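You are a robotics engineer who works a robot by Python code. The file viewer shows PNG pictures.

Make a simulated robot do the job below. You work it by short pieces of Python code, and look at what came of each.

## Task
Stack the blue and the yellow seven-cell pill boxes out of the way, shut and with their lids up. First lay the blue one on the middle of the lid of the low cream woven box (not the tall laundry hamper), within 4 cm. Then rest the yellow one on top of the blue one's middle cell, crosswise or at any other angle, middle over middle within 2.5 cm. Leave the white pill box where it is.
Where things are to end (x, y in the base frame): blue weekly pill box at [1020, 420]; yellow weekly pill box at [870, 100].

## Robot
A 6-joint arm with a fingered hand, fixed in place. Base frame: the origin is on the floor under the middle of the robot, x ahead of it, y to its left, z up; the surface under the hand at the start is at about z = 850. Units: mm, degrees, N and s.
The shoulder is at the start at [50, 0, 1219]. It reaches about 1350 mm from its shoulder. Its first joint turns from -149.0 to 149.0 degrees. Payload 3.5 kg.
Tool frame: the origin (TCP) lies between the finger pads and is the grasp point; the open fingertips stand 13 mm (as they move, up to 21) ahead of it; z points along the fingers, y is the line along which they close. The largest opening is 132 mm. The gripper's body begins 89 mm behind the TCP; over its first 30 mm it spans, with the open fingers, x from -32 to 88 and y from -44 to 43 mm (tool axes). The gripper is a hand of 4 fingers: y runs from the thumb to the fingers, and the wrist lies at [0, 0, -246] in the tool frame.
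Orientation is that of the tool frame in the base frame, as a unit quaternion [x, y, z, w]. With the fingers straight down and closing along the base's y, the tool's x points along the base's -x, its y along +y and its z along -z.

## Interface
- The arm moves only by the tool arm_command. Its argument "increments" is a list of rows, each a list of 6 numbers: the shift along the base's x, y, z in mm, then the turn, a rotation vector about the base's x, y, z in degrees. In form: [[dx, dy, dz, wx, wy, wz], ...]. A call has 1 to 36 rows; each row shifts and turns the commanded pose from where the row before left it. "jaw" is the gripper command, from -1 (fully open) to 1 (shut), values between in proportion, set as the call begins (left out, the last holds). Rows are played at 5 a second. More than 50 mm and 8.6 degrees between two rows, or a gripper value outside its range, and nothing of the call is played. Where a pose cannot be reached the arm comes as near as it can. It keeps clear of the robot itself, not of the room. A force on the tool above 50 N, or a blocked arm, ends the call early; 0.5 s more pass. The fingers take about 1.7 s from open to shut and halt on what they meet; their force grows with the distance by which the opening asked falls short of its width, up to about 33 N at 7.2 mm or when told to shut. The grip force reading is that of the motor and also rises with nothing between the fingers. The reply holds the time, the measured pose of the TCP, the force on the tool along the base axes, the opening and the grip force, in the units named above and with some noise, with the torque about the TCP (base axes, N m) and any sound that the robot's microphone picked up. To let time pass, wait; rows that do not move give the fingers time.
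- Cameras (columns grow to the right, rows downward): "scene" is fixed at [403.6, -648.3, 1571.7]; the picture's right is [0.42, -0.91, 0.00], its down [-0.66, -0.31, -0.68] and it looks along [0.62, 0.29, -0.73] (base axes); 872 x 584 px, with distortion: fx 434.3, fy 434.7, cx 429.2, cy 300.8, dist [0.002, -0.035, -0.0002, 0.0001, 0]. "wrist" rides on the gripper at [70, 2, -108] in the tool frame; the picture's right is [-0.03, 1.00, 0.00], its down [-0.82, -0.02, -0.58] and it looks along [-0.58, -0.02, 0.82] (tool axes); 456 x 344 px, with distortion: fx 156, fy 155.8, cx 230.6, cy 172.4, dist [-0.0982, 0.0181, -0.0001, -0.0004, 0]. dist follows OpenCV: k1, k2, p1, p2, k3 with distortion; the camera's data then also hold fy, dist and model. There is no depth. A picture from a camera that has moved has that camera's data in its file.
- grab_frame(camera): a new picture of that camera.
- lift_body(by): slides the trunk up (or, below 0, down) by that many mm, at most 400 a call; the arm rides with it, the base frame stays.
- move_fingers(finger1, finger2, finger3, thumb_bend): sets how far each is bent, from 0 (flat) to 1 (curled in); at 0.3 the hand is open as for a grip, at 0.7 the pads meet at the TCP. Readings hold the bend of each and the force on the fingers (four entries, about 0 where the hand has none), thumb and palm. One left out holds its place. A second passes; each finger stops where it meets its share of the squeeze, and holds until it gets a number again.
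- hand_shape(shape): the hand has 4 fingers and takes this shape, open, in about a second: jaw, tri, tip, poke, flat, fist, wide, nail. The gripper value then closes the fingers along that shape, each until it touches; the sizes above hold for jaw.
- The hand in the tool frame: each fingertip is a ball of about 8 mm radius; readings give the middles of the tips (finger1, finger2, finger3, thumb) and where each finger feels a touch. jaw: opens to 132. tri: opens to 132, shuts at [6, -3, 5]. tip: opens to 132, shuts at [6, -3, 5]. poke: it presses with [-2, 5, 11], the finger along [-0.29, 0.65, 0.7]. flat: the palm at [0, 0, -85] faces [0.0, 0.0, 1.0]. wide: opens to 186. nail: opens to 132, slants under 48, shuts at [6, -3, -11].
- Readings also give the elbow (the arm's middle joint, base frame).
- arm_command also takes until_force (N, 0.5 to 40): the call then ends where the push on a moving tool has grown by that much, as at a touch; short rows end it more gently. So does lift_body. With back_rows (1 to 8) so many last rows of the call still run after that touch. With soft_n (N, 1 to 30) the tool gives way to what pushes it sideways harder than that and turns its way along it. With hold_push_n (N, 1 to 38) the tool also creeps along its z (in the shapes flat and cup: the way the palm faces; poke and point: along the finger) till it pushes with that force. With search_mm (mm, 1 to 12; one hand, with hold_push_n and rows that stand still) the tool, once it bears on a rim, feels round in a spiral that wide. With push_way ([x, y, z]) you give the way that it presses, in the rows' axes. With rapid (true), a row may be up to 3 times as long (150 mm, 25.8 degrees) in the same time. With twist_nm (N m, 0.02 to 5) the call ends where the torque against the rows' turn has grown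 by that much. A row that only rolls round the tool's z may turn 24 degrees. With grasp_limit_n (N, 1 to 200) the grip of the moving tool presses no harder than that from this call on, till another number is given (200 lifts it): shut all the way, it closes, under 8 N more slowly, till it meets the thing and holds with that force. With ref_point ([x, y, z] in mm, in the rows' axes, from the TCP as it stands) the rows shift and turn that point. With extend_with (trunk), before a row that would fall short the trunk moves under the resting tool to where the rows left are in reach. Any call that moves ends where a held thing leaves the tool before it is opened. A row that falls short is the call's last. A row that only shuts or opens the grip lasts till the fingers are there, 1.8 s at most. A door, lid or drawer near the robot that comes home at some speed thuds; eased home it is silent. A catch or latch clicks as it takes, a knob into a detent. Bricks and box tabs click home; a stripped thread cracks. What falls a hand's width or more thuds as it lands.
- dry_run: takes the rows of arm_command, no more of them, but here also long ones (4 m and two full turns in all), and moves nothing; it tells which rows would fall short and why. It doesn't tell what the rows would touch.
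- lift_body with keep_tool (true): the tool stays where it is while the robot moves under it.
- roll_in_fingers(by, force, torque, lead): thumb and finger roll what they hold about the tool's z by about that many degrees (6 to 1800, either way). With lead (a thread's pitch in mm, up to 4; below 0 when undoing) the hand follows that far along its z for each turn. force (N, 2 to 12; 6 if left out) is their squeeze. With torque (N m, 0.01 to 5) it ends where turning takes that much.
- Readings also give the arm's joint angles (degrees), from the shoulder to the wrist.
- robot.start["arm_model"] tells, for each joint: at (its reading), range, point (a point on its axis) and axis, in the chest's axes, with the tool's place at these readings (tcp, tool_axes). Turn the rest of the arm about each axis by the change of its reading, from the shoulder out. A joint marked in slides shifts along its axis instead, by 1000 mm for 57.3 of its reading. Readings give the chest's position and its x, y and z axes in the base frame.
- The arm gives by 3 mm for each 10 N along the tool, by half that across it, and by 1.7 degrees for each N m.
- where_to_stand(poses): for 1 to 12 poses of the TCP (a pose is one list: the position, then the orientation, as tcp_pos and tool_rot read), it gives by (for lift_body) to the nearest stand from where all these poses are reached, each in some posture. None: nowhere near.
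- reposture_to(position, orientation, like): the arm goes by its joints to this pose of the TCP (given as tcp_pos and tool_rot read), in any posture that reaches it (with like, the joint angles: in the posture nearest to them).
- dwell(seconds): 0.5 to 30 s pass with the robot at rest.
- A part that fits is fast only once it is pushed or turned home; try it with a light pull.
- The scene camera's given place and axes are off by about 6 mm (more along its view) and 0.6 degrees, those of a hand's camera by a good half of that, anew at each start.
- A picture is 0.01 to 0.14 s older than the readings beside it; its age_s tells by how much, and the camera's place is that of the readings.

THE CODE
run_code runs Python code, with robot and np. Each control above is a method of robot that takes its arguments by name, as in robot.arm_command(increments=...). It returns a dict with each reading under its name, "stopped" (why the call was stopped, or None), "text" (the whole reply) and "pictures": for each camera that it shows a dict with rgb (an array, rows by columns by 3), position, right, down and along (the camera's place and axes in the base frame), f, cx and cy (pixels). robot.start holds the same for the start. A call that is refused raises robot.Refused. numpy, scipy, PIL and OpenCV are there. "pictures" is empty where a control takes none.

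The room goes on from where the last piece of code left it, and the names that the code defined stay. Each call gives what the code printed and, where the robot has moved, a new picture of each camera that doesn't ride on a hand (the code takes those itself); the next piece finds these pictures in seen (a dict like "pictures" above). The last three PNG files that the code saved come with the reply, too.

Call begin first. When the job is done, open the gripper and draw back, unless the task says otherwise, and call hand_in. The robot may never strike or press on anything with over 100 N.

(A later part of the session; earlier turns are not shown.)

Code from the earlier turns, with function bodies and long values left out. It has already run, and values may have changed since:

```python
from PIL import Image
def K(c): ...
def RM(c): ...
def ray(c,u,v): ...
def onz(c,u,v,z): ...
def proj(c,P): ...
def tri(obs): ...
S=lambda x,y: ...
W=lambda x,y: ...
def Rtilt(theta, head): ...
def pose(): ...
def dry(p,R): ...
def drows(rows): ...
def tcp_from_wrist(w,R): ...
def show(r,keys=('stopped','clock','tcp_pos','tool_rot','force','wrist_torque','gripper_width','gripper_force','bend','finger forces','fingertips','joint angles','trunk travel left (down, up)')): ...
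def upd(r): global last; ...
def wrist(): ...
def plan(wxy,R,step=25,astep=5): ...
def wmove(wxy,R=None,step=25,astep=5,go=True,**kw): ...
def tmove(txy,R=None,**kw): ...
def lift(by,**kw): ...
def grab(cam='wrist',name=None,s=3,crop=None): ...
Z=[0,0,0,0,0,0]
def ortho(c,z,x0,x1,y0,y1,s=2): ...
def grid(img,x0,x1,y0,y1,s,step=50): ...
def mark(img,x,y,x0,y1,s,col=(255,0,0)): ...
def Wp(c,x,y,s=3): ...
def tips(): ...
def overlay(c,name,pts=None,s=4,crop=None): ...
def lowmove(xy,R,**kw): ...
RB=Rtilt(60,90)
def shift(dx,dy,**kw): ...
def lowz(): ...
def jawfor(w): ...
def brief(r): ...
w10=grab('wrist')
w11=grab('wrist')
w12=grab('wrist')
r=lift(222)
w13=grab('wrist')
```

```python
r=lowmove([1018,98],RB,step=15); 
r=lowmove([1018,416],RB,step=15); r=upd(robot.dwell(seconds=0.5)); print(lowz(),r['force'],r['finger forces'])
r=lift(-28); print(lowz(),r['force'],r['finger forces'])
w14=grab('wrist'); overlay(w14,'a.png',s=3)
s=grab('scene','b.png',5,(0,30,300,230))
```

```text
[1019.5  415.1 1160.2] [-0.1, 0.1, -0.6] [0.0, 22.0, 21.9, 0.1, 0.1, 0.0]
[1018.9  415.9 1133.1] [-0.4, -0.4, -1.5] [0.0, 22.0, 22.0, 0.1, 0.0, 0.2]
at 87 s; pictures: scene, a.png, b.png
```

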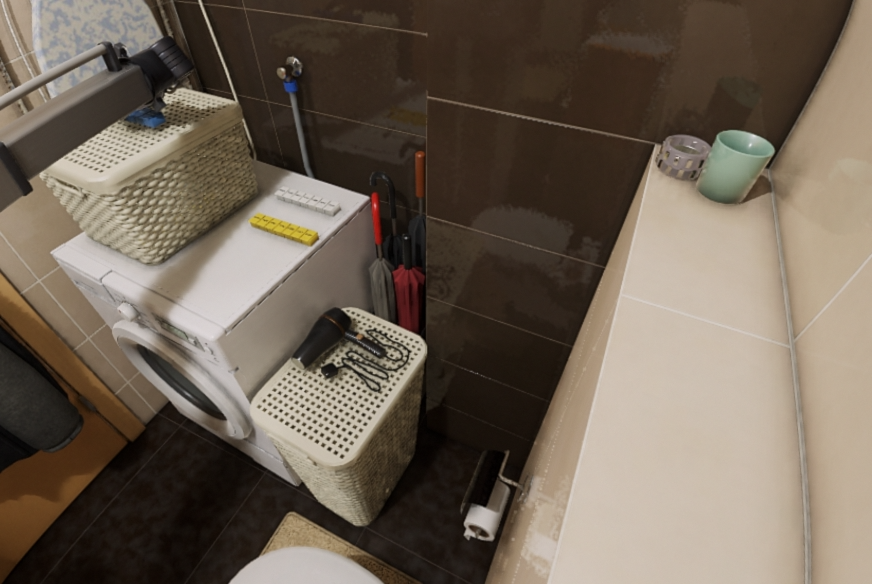

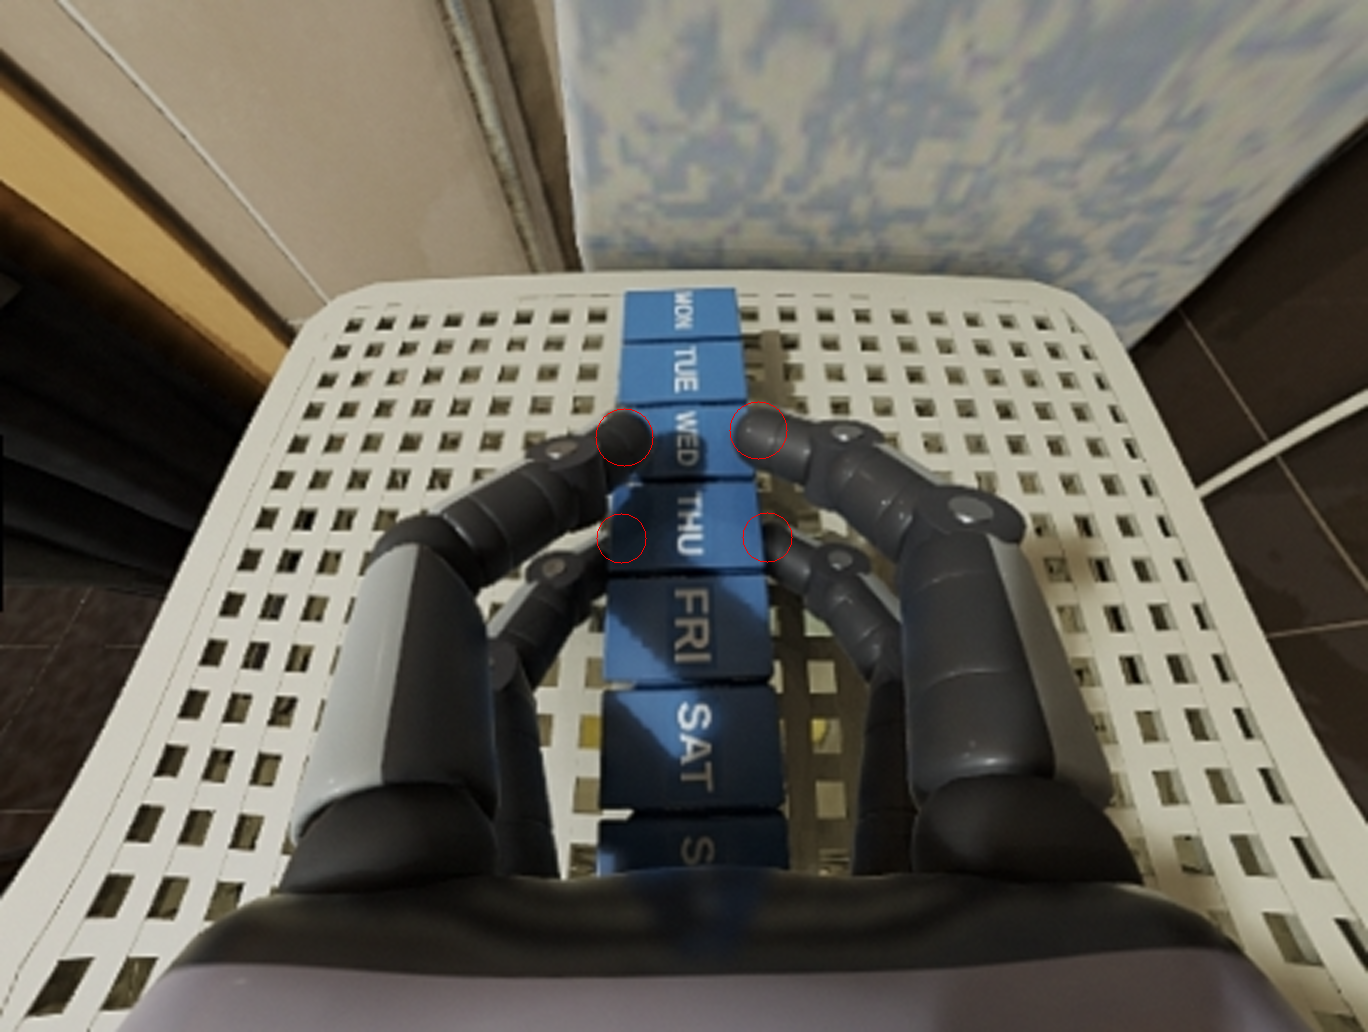

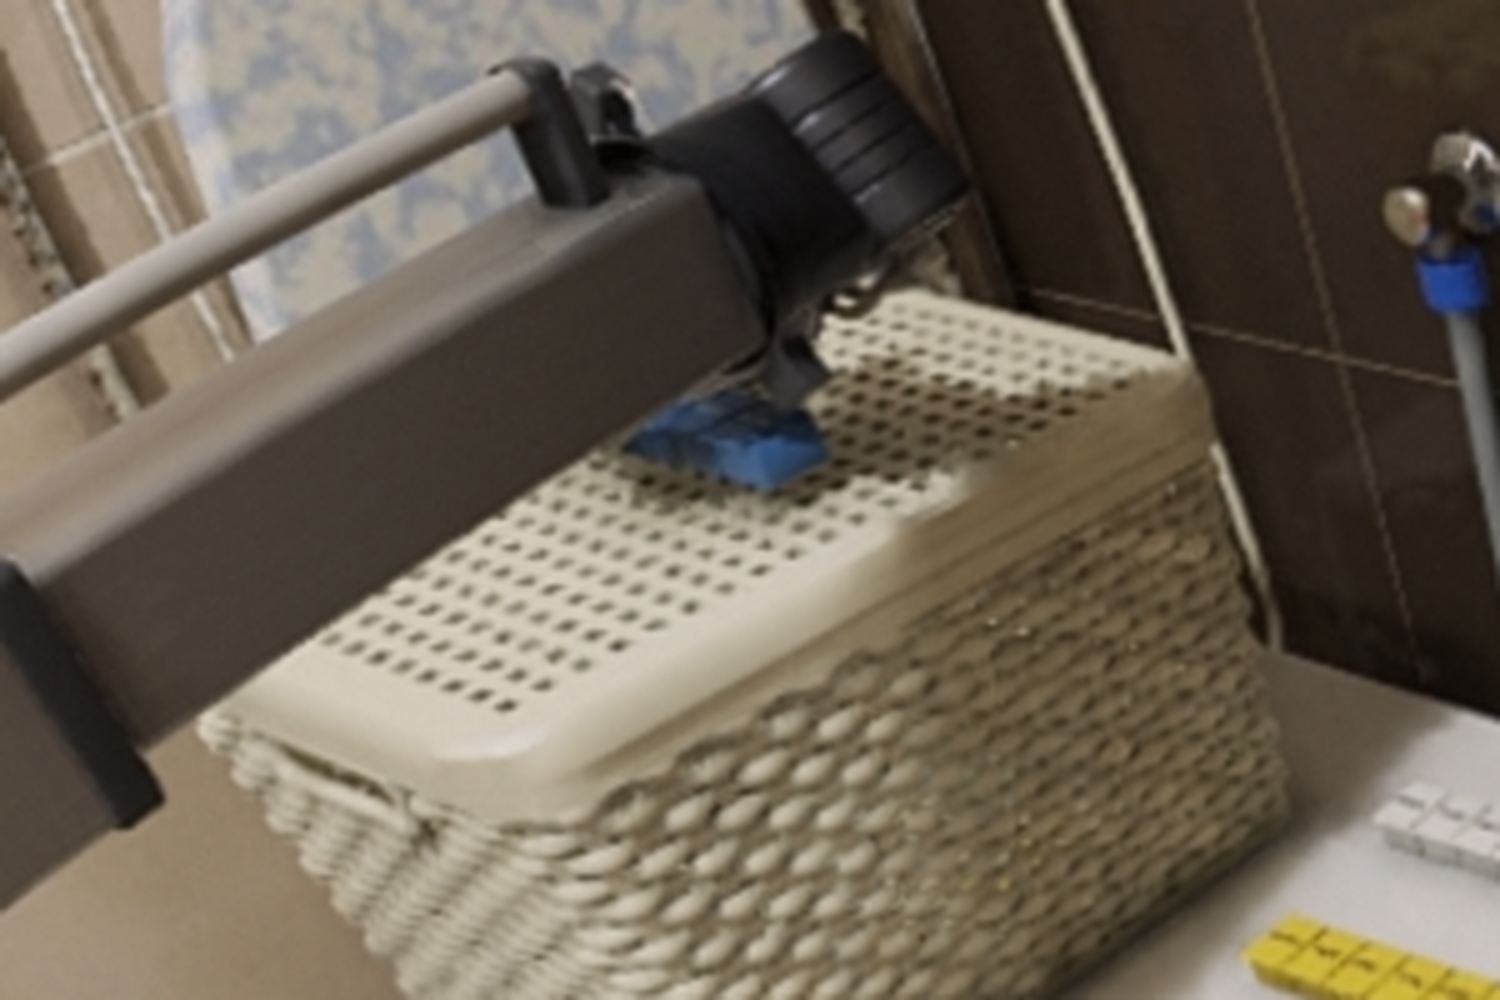

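```python
def settle(maxn=14,step=1.5,thr=1.2):
    r=upd(robot.dwell(seconds=0.8)); f0=r['mean force'][2]; print('base',r['mean force'])
    for i in range(maxn):
        lift(-step); r=upd(robot.dwell(seconds=0.5)); print(lowz(),r['mean force'],r['wrist_torque'],r['finger forces'])
        if r['mean force'][2]-f0>thr: return True
    return False
r=lift(-4)
print(settle())
w15=grab('wrist'); overlay(w15,'a.png',s=3)
s=grab('scene','b.png',8,(70,70,230,170))
```

```text
base [0.02, 0.15, -0.64]
[1018.4  415.2 1126.1] [0.03, -0.58, -1.07] [0.0, 0.0, 0.02] [0.0, 22.0, 22.0, 0.1, 0.1, 0.0]
[1020.5  414.6 1126.6] [0.07, -0.14, -0.09] [-0.04, -0.01, 0.03] [0.1, 22.1, 21.9, 0.0, 0.1, 0.1]
[1019.3  416.  1124.4] [-0.43, 0.16, -0.5] [0.0, 0.0, -0.01] [0.1, 22.0, 21.9, 0.0, 0.0, 0.1]
[1019.2  415.6 1122.2] [0.01, -0.11, -0.77] [0.03, -0.04, -0.01] [0.0, 22.0, 21.9, 0.1, 0.0, 0.0]
[1019.4  415.7 1120.7] [-0.56, 0.13, -0.86] [0.0, 0.01, -0.01] [0.0, 21.9, 21.9, 0.0, 0.0, 0.0]
[1019.2  415.1 1118.1] [-0.05, 0.26, -0.31] [-0.04, 0.02, -0.03] [0.0, 22.0, 22.0, 0.0, 0.1, 0.0]
[1019.8  415.6 1117.4] [-0.11, -0.39, -0.09] [-0.01, -0.03, 0.03] [0.0, 21.9, 21.9, 0.0, 0.0, 0.0]
[1019.6  415.7 1117. ] [0.87, 0.31, 5.63] [-0.01, -0.07, 0.0] [0.1, 23.0, 22.2, 0.1, 0.1, 0.0]
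True
at 97 s; pictures: scene, a.png, b.png
```

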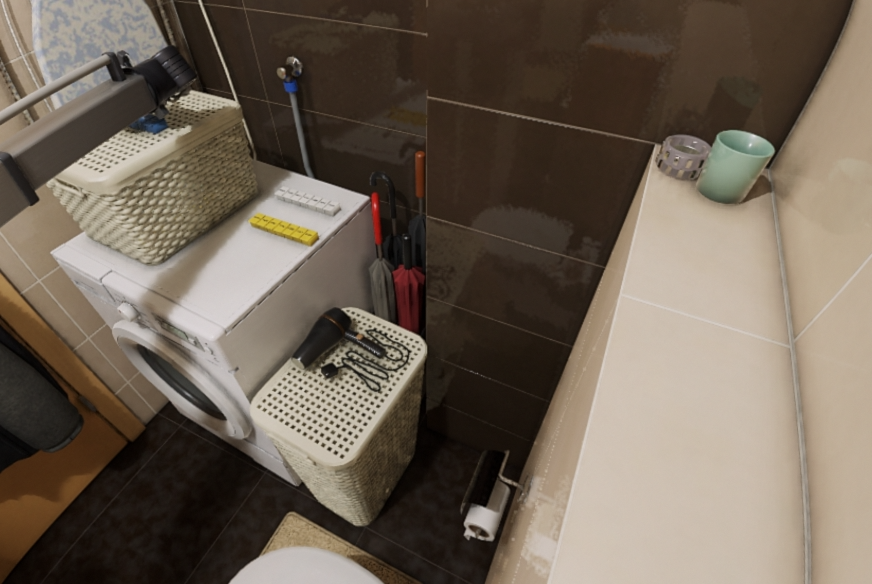

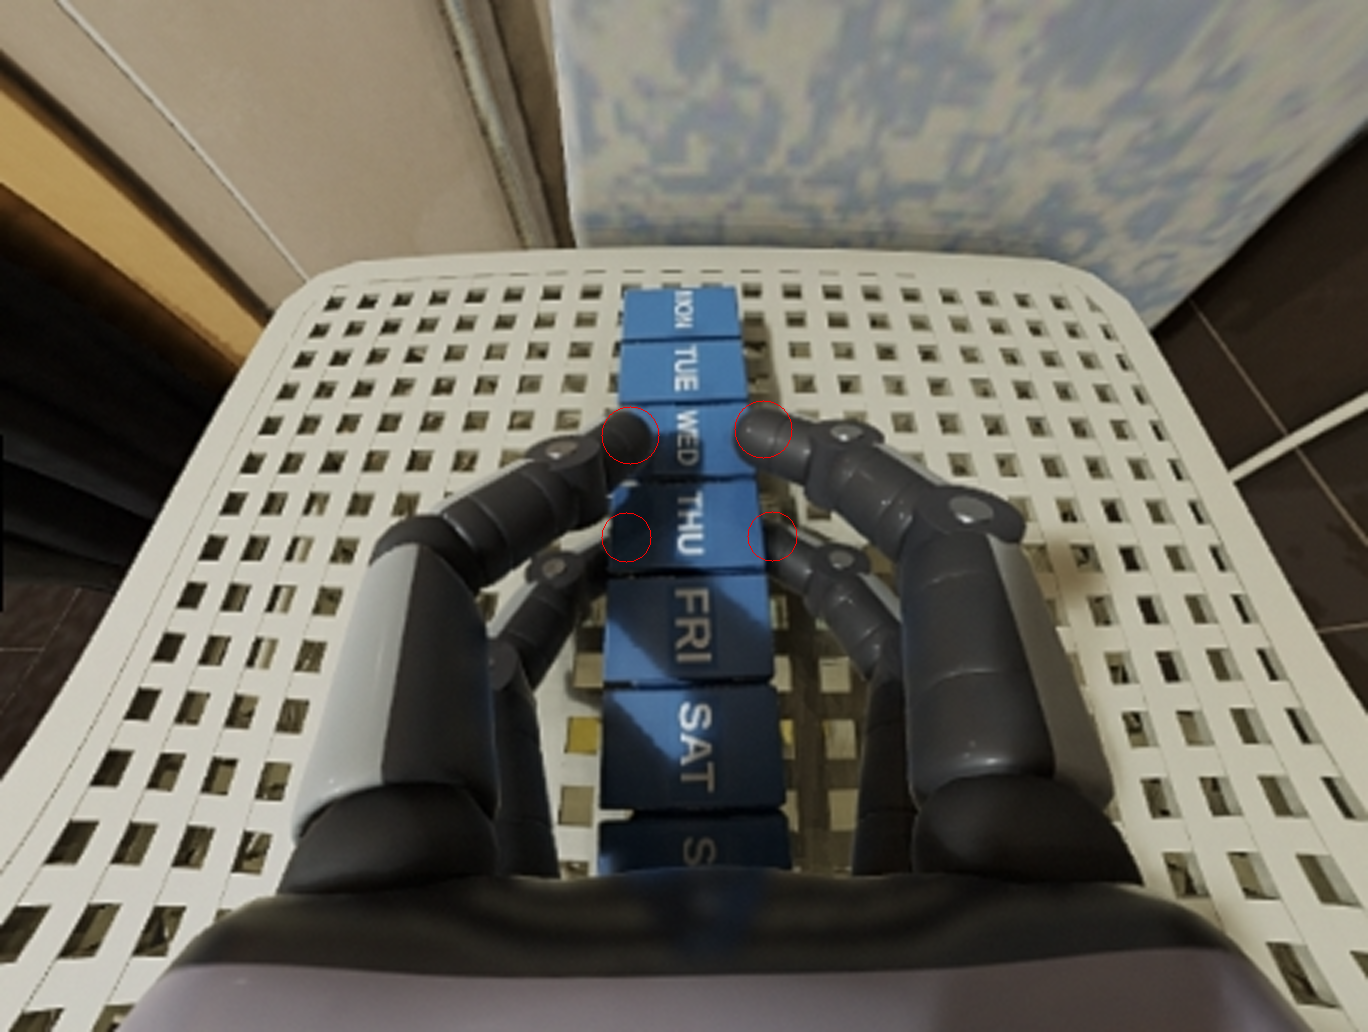

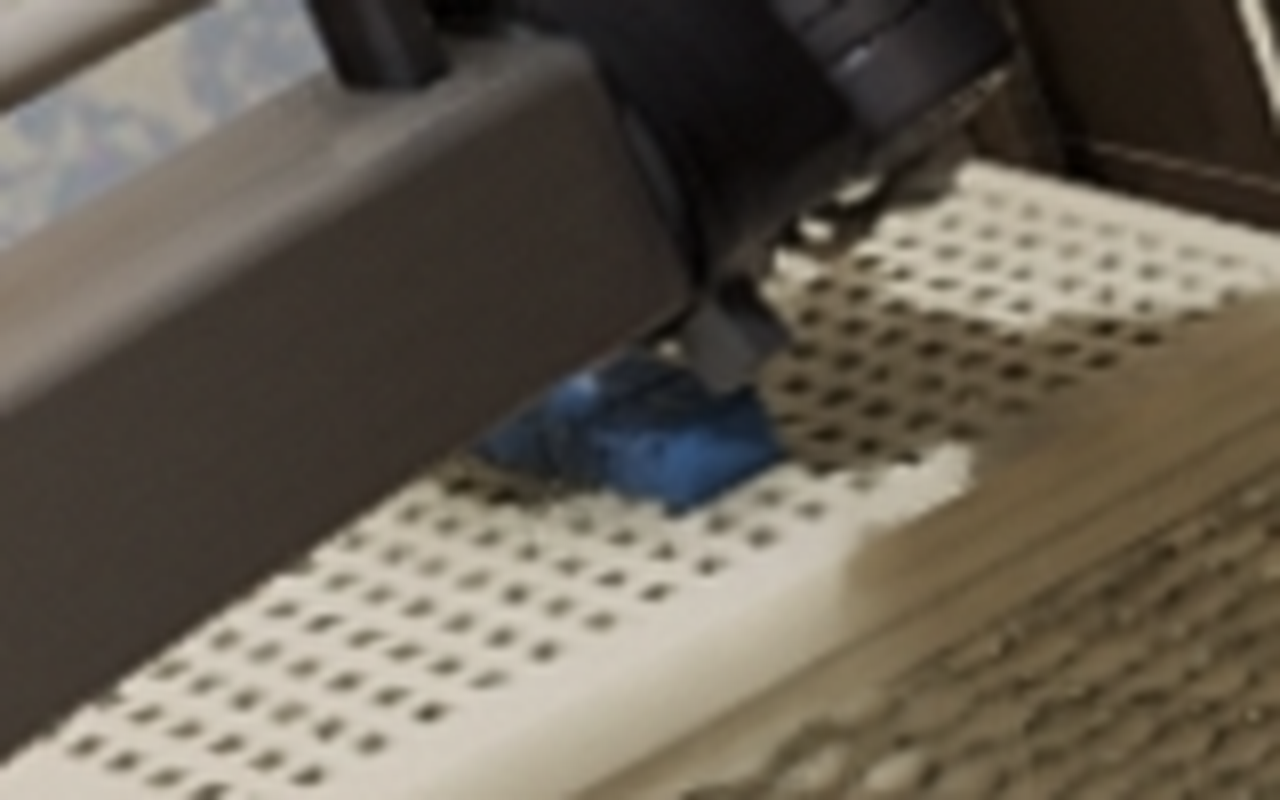

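```python
r=lift(1); r=upd(robot.dwell(seconds=0.5)); print(lowz(),r['mean force'])
r=upd(robot.arm_command(increments=[Z]*5,jaw=jawfor(42))); brief(r)
r=upd(robot.arm_command(increments=[Z]*5,jaw=jawfor(85))); brief(r)
w16=grab('wrist'); overlay(w16,'a.png',s=3)
r=lift(r['trunk travel left (down, up)'][1]-3); brief(r)
w17=grab('wrist','b.png')
```

```text
[1019.6  415.8 1117. ] [0.66, 0.33, 4.82]
clock: 101.1
tcp_pos: [1019.4, 420.9, 1135.5]
tool_rot: [0.609, 0.613, 0.356, -0.357]
force: [0.6, 0.5, 0.2]
mean force: [0.2, 0.13, 0.52]
wrist_torque: [-0.01, -0.01, -0.01]
gripper_width: 39.1
gripper_force: 0.1
bend: [0.57, 0.61, 0.61, 0.58]
finger forces: [0.0, 6.6, 6.6, 0.1, 0.0, 0.1]
fingertips: [[18.2, 29.1, 4.8], [-18.3, 24.0, 3.5], [-17.8, -24.3, 4.7], [17.7, -29.2, 6.1]]
touch: [-, [-18.4, 17.7, 3.8], [-17.5, -18.2, 3.2], -]
trunk travel left (down, up): [-922.0, 48.0]
clock: 102.8
tcp_pos: [1019.3, 420.9, 1135.6]
tool_rot: [0.609, 0.613, 0.356, -0.357]
force: [0.2, -0.6, -0.7]
mean force: [0.08, -0.07, -0.14]
wrist_torque: [-0.02, 0.0, -0.01]
gripper_width: 82.7
gripper_force: 0.0
bend: [0.45, 0.44, 0.44, 0.45]
finger forces: [0.0, 0.0, 0.0, 0.1, 0.0, 0.0]
fingertips: [[17.7, 50.2, 6.0], [-18.1, 50.2, 5.5], [-18.7, -49.6, 4.5], [18.3, -50.4, 6.4]]
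trunk travel left (down, up): [-922.0, 48.0]
clock: 104.0
tcp_pos: [1018.4, 420.7, 1179.4]
tool_rot: [0.609, 0.613, 0.356, -0.357]
force: [-1.0, -0.4, -0.2]
wrist_torque: [-0.03, 0.0, -0.04]
gripper_width: 84.8
gripper_force: 0.0
bend: [0.44, 0.44, 0.44, 0.44]
finger forces: [0.0, 0.0, 0.0, 0.0, 0.0, 0.0]
fingertips: [[17.7, 50.2, 6.0], [-18.1, 50.2, 5.5], [-18.7, -49.6, 4.5], [18.4, -51.6, 6.4]]
trunk travel left (down, up): [-967.0, 3.0]
at 104 s; pictures: scene, a.png, b.png
```

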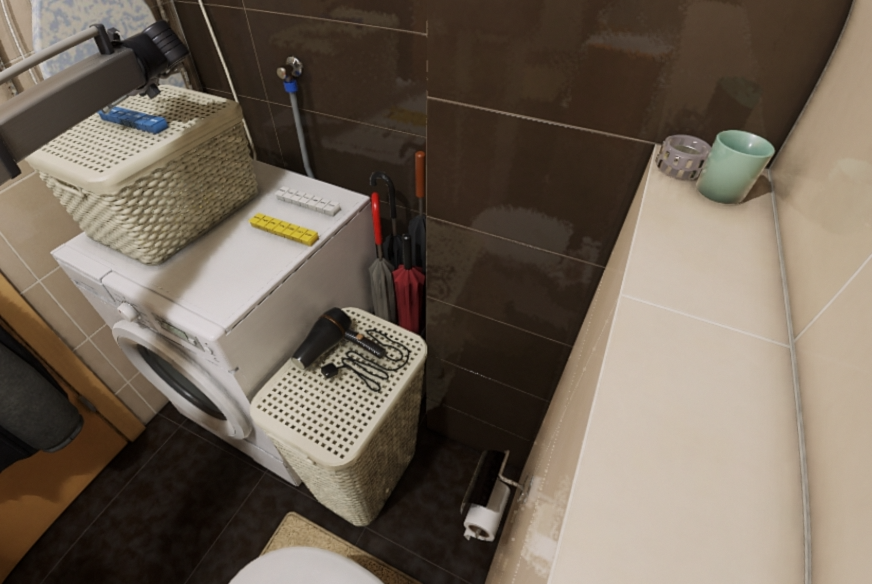

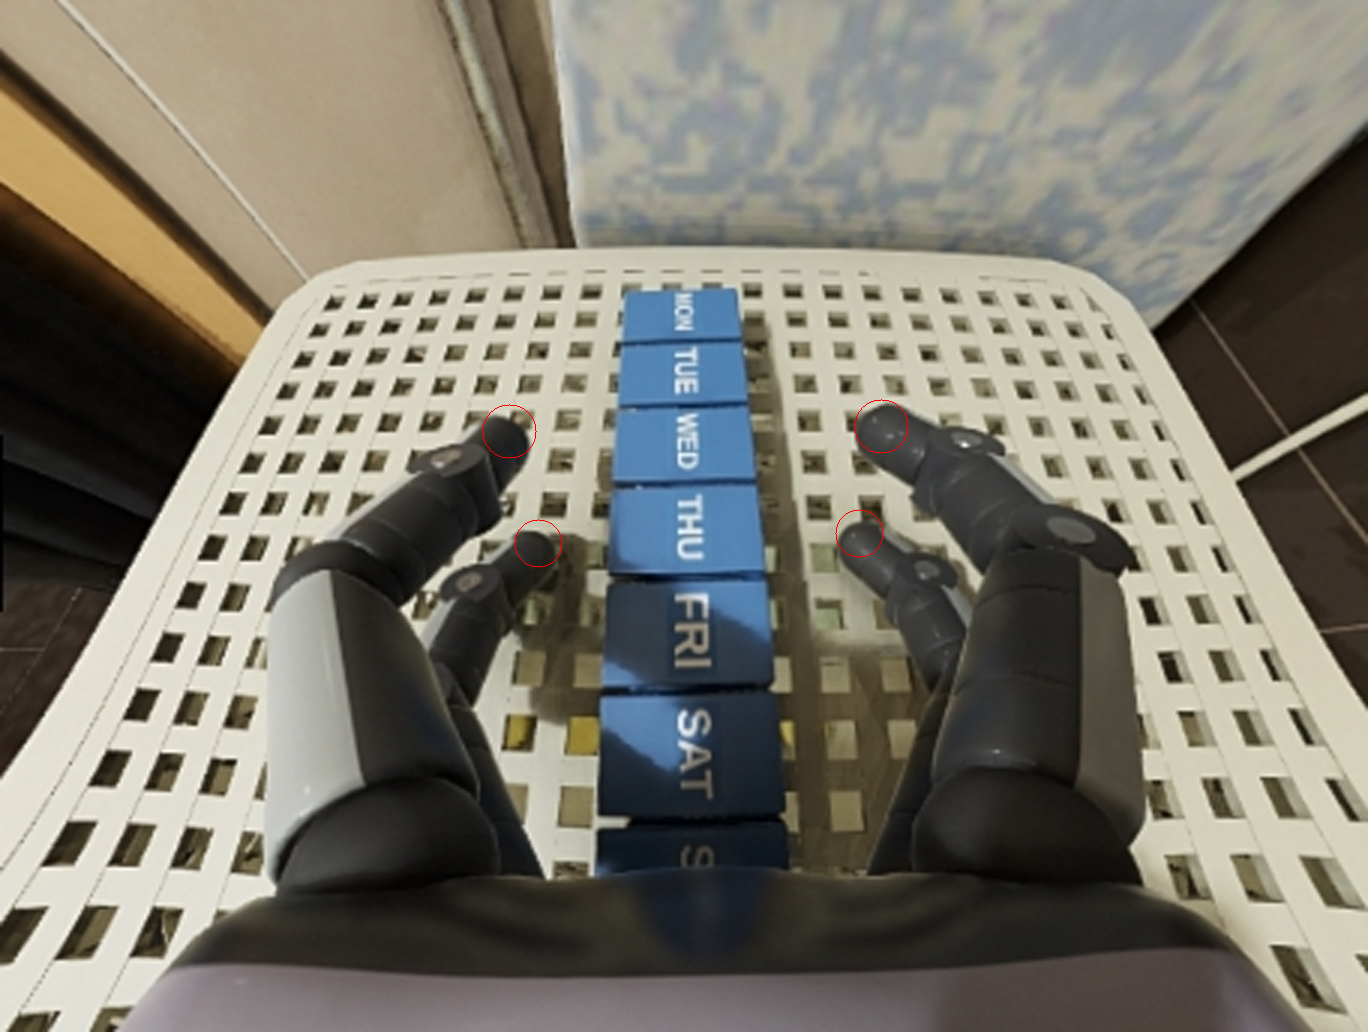

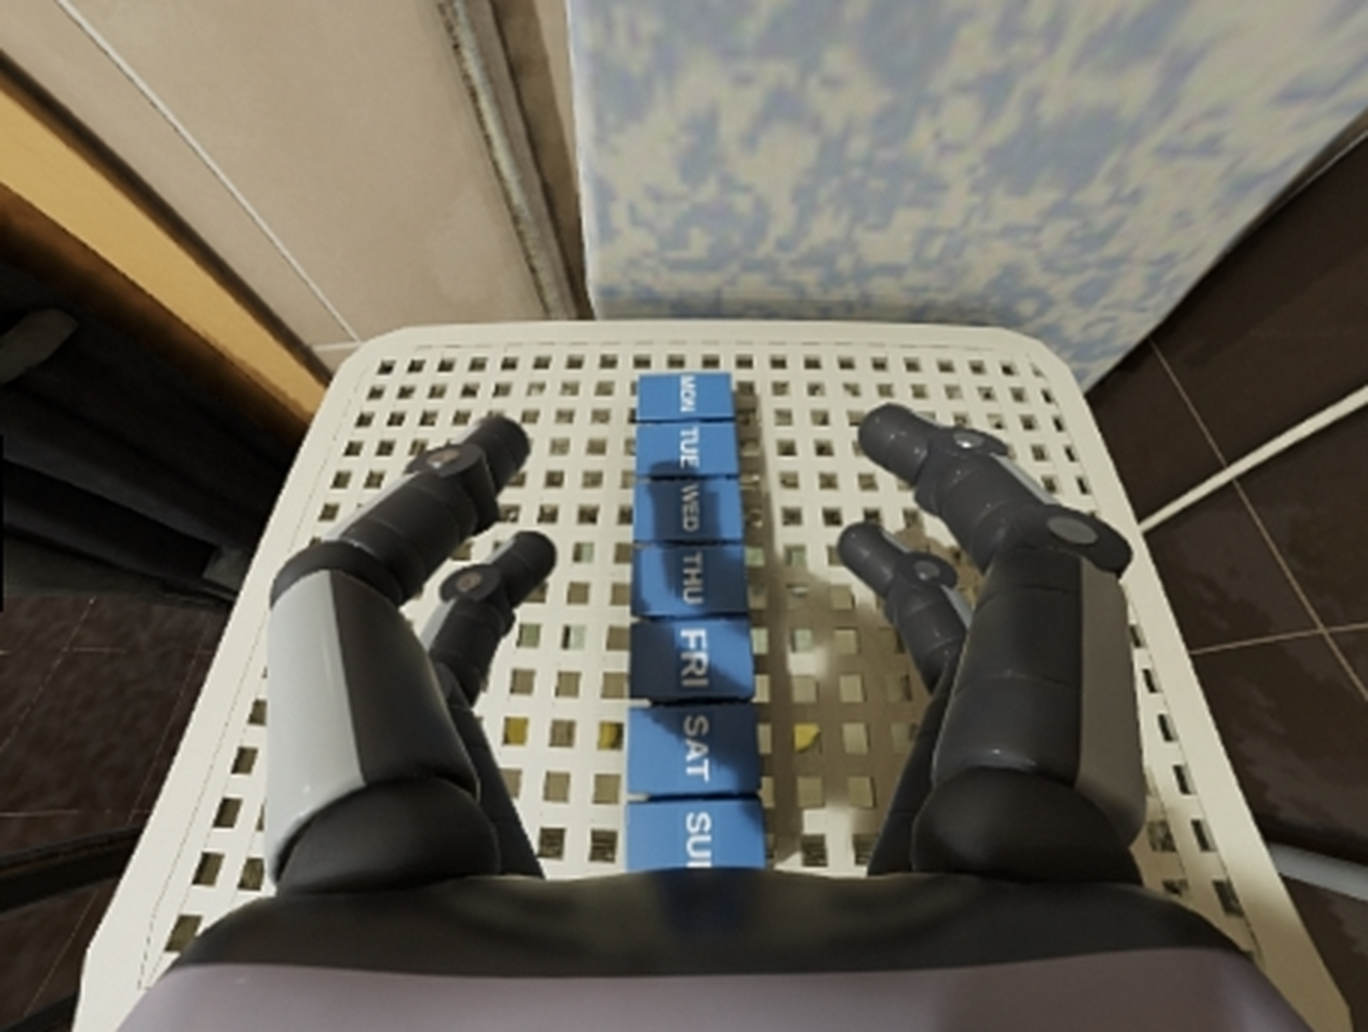

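```python
r=lowmove([1018,300],RB)
w18=grab('wrist')
o1=grid(ortho(w17,1131,960,1080,300,530,4),960,1080,300,530,4,10)
o2=grid(ortho(w18,1131,960,1080,300,530,4),960,1080,300,530,4,10)
r=lowmove([1076,88],RB); print(lowz())
r=lift(-240); print(lowz())
w19=grab('wrist'); overlay(w19,'b.png',s=3)
o3=grid(ortho(w19,874,1020,1140,-25,205,4),1020,1140,-25,205,4,10)
Image.fromarray(np.hstack([o1,o2,o3])).save('a.png')
```

```text
[1074.6   88.7 1161.2]
[1074.9   88.6  921.8]
at 111 s; pictures: scene, b.png, a.png
```

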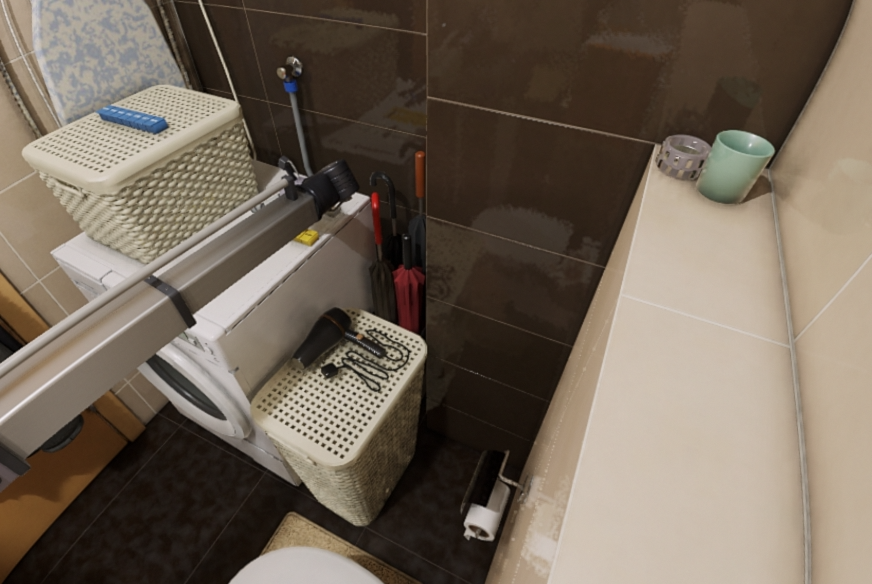

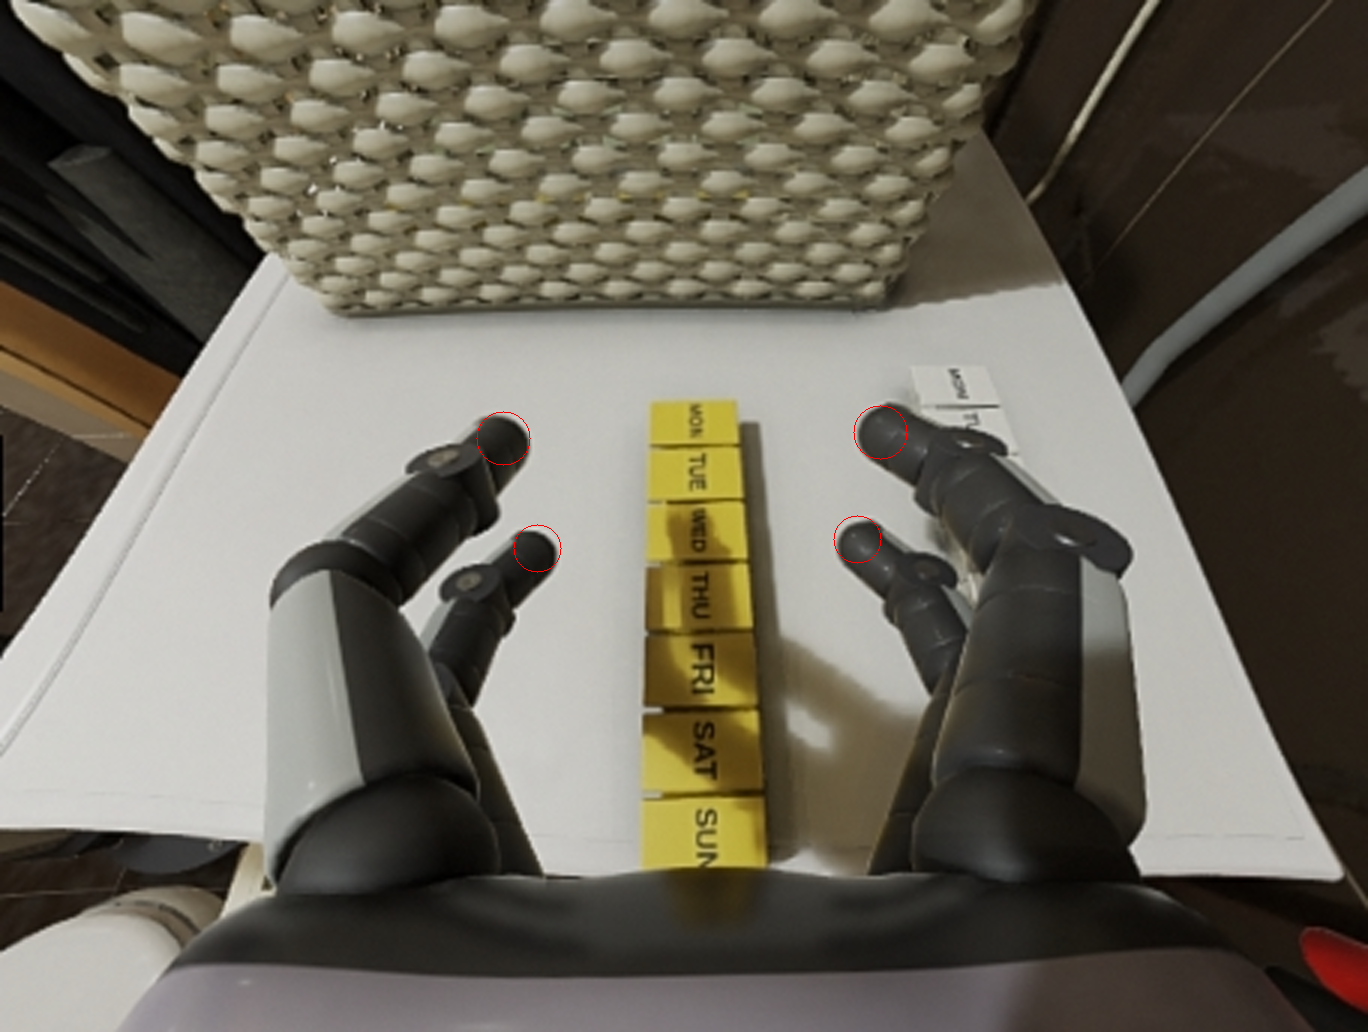

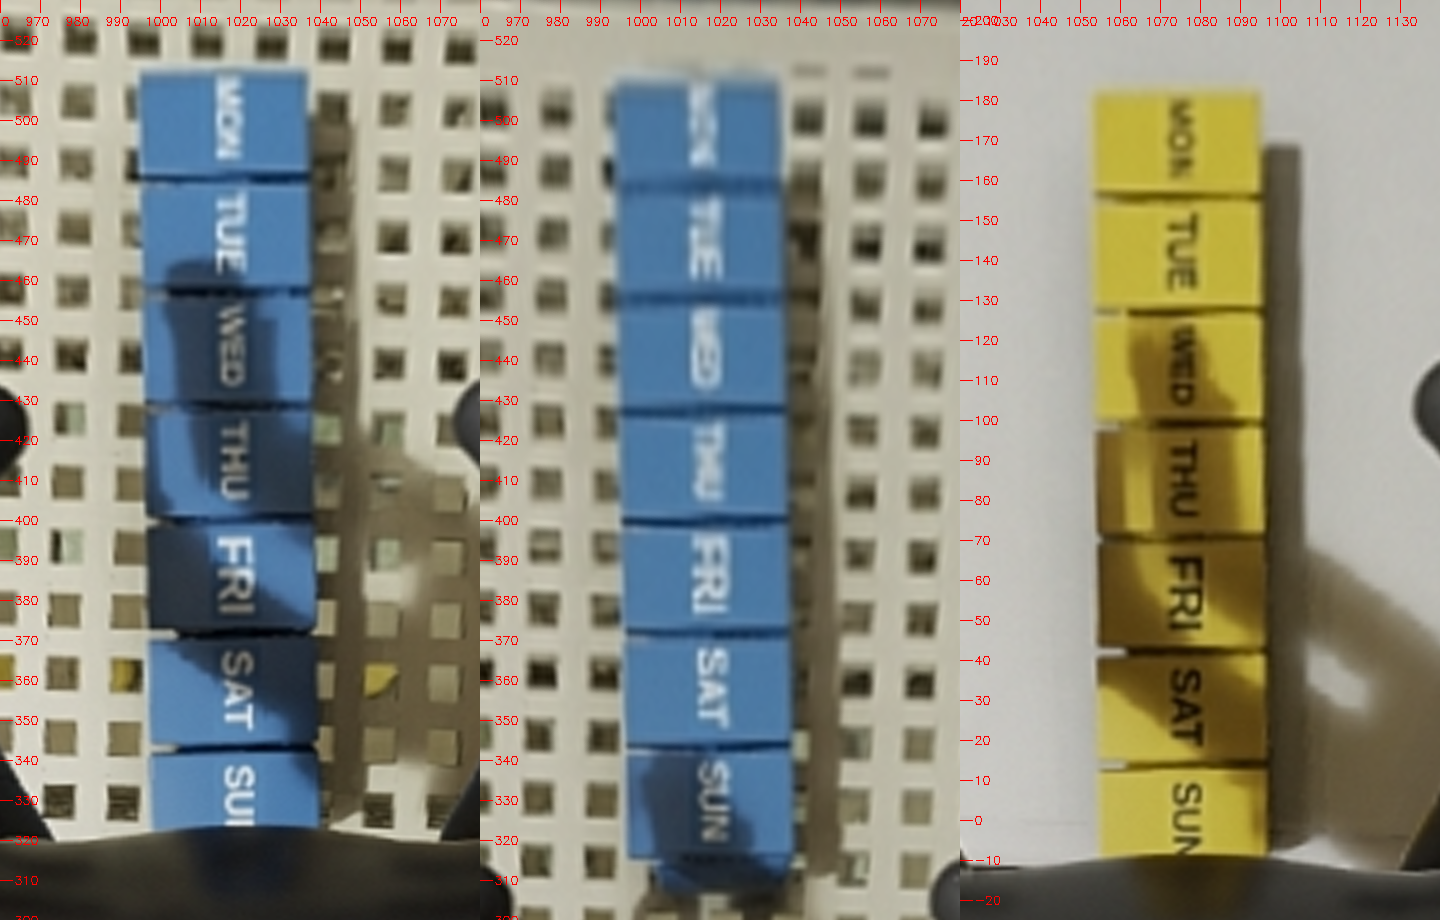

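```python
r=lift(-45); print(lowz())
p=lowz(); r=shift(1077.5-p[0],86.5-p[1]); print(lowz())
r=lift(864-lowz()[2]); print(lowz(),r['force'],r['finger forces'],r['trunk travel left (down, up)'])
w20=grab('wrist'); overlay(w20,'a.png',crop=(100,80,360,320),s=5)
```

```text
[1073.7   88.6  876.2]
[1077.9   86.5  875.5]
[1079.    85.2  863.6] [-0.7, 1.2, 0.3] [0.0, 0.0, 0.1, 0.0, 0.1, 0.0] [-670.0, 300.0]
at 113 s; pictures: scene, a.png
```

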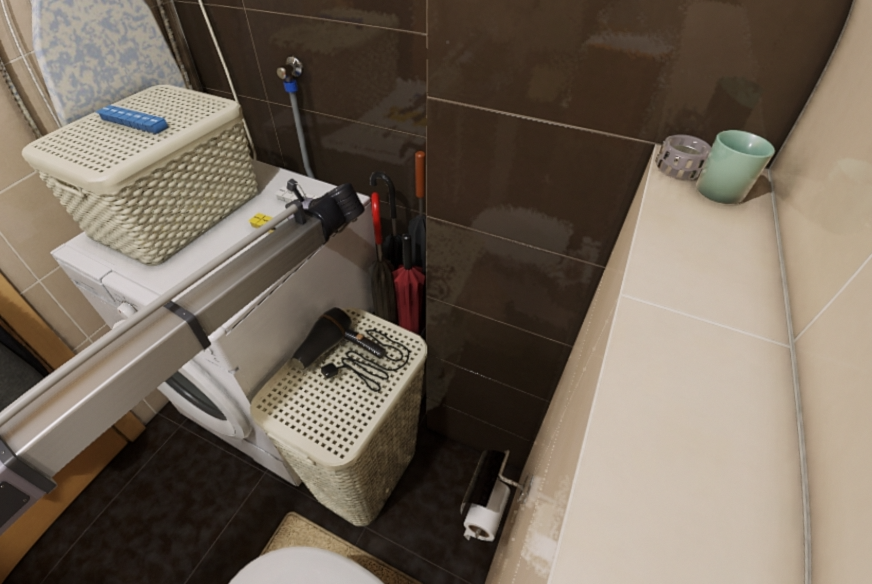

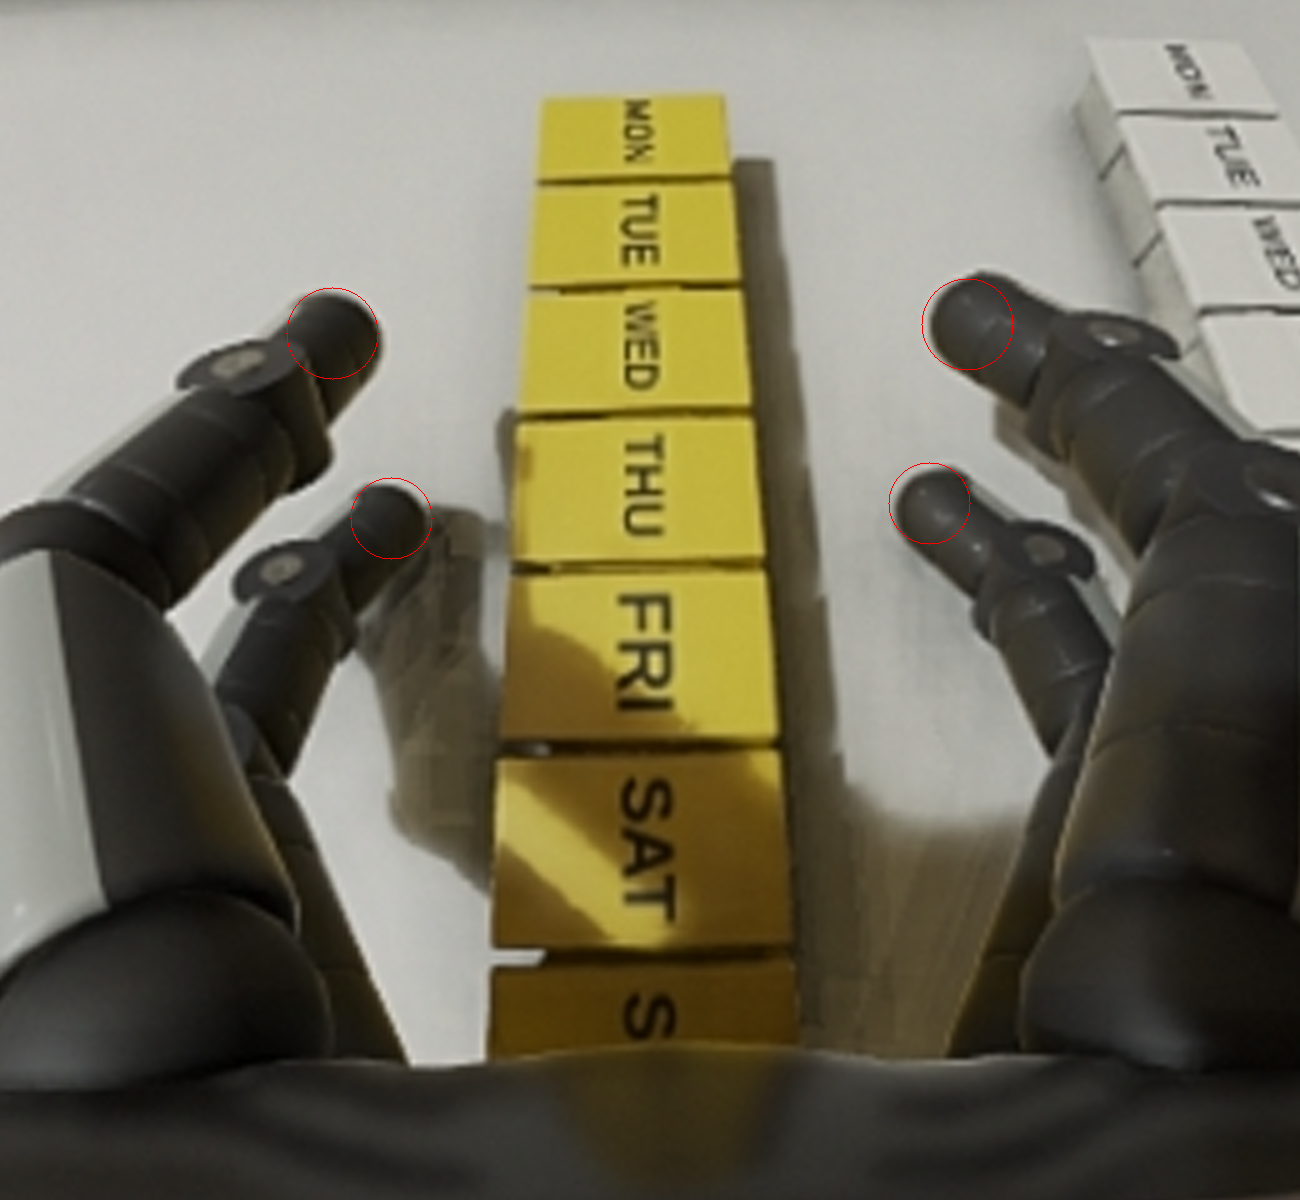

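```python
r=shift(-1,1); print(lowz())
r=lift(-2); r=upd(robot.dwell(seconds=0.5)); print(lowz(),r['mean force'],r['finger forces'],r['trunk travel left (down, up)'])
r=upd(robot.arm_command(increments=[Z]*4,jaw=jawfor(50),grasp_limit_n=6)); print(r['finger forces'])
r=upd(robot.arm_command(increments=[Z]*6,jaw=jawfor(28),grasp_limit_n=6)); brief(r); print(lowz())
w21=grab('wrist'); overlay(w21,'b.png',crop=(130,80,330,320),s=5)
```

```text
[1076.9   87.1  865.3]
[1077.1   86.1  862.2] [0.09, -0.18, -0.23] [0.0, 0.0, 0.0, 0.0, 0.0, 0.1] [-668.0, 302.0]
[0.0, 0.0, 0.0, 0.0, 0.1, 0.0]
clock: 119.2
tcp_pos: [1075.7, 91.3, 882.0]
tool_rot: [0.61, 0.614, 0.355, -0.354]
force: [-0.1, -0.7, 0.9]
mean force: [0.03, -0.26, 0.15]
wrist_torque: [-0.01, 0.0, -0.05]
gripper_width: 27.8
gripper_force: 0.0
bend: [0.62, 0.6, 0.6, 0.61]
finger forces: [0.0, 2.6, 2.5, 0.1, 0.1, 0.0]
fingertips: [[18.1, 21.5, 4.4], [-18.0, 23.3, 5.6], [-17.2, -24.3, 6.5], [18.5, -21.6, 5.5]]
touch: [-, [-18.6, 18.5, 6.4], [-17.9, -18.2, 5.3], -]
trunk travel left (down, up): [-668.0, 302.0]
[1075.8   86.7  863.9]
at 119 s; pictures: scene, b.png
```

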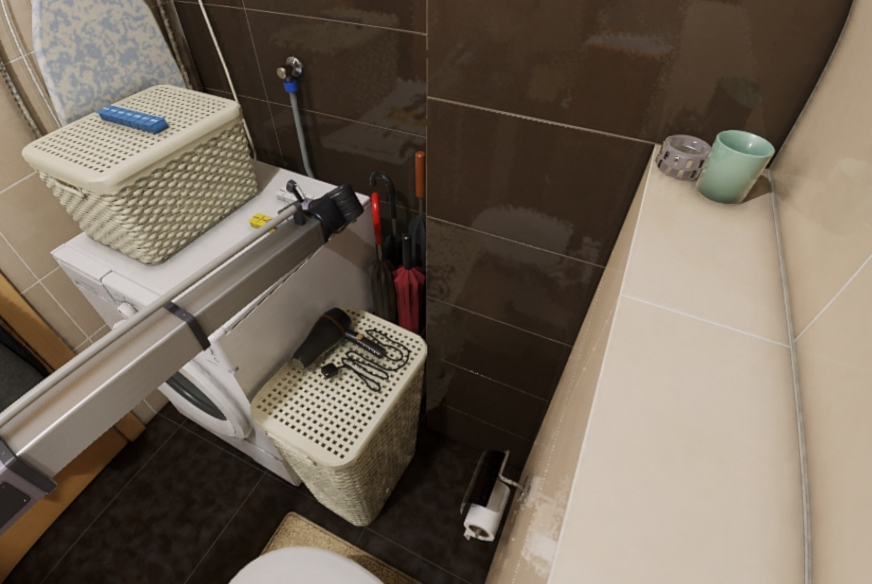

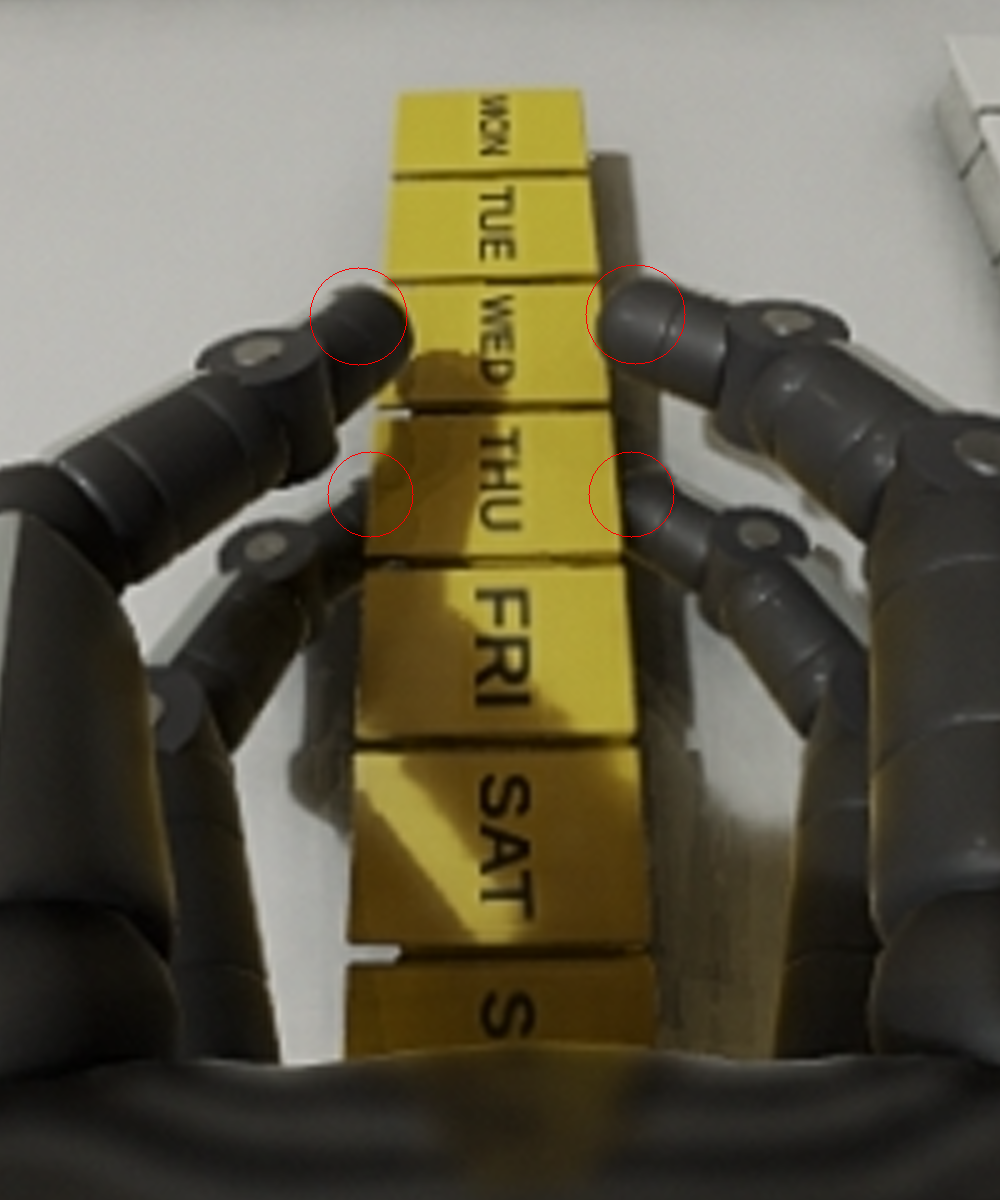

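```python
r=upd(robot.arm_command(increments=[Z]*6,jaw=jawfor(20),grasp_limit_n=22)); brief(r)
r=upd(robot.dwell(seconds=1)); print(r['finger forces'],lowz())
r=lift(5); r=lift(15); r=upd(robot.dwell(seconds=1)); brief(r)
w22=grab('wrist'); overlay(w22,'b.png',crop=(130,80,330,320),s=5)
```

```text
clock: 121.3
tcp_pos: [1075.6, 91.4, 881.9]
tool_rot: [0.61, 0.614, 0.355, -0.354]
force: [0.3, -0.5, 2.5]
mean force: [-0.08, -0.28, 1.41]
wrist_torque: [0.0, 0.01, 0.0]
gripper_width: 21.4
gripper_force: 0.1
bend: [0.64, 0.6, 0.6, 0.64]
finger forces: [0.1, 8.5, 8.5, 0.1, 0.1, 0.1]
fingertips: [[17.6, 18.3, 4.9], [-17.9, 23.7, 6.8], [-18.2, -22.5, 6.9], [18.0, -17.8, 4.5]]
touch: [-, [-18.2, 18.0, 7.2], [-17.7, -17.7, 7.2], -]
trunk travel left (down, up): [-668.0, 302.0]
[0.1, 14.0, 14.1, 0.0, 0.0, 0.0] [1075.8   87.   863.7]
clock: 125.1
tcp_pos: [1077.1, 92.2, 900.5]
tool_rot: [0.611, 0.614, 0.354, -0.353]
force: [0.7, 0.0, -1.1]
mean force: [-0.07, 0.12, -0.22]
wrist_torque: [-0.03, -0.01, 0.0]
gripper_width: 21.4
gripper_force: 0.1
bend: [0.64, 0.61, 0.61, 0.64]
finger forces: [0.1, 22.4, 22.3, 0.1, 0.1, 0.0]
fingertips: [[17.6, 18.3, 4.9], [-17.6, 22.3, 5.8], [-18.0, -23.1, 5.7], [18.0, -17.8, 4.5]]
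touch: [-, [-17.8, 18.1, 6.4], [-18.4, -17.6, 6.4], -]
trunk travel left (down, up): [-688.0, 282.0]
at 125 s; pictures: scene, b.png
```

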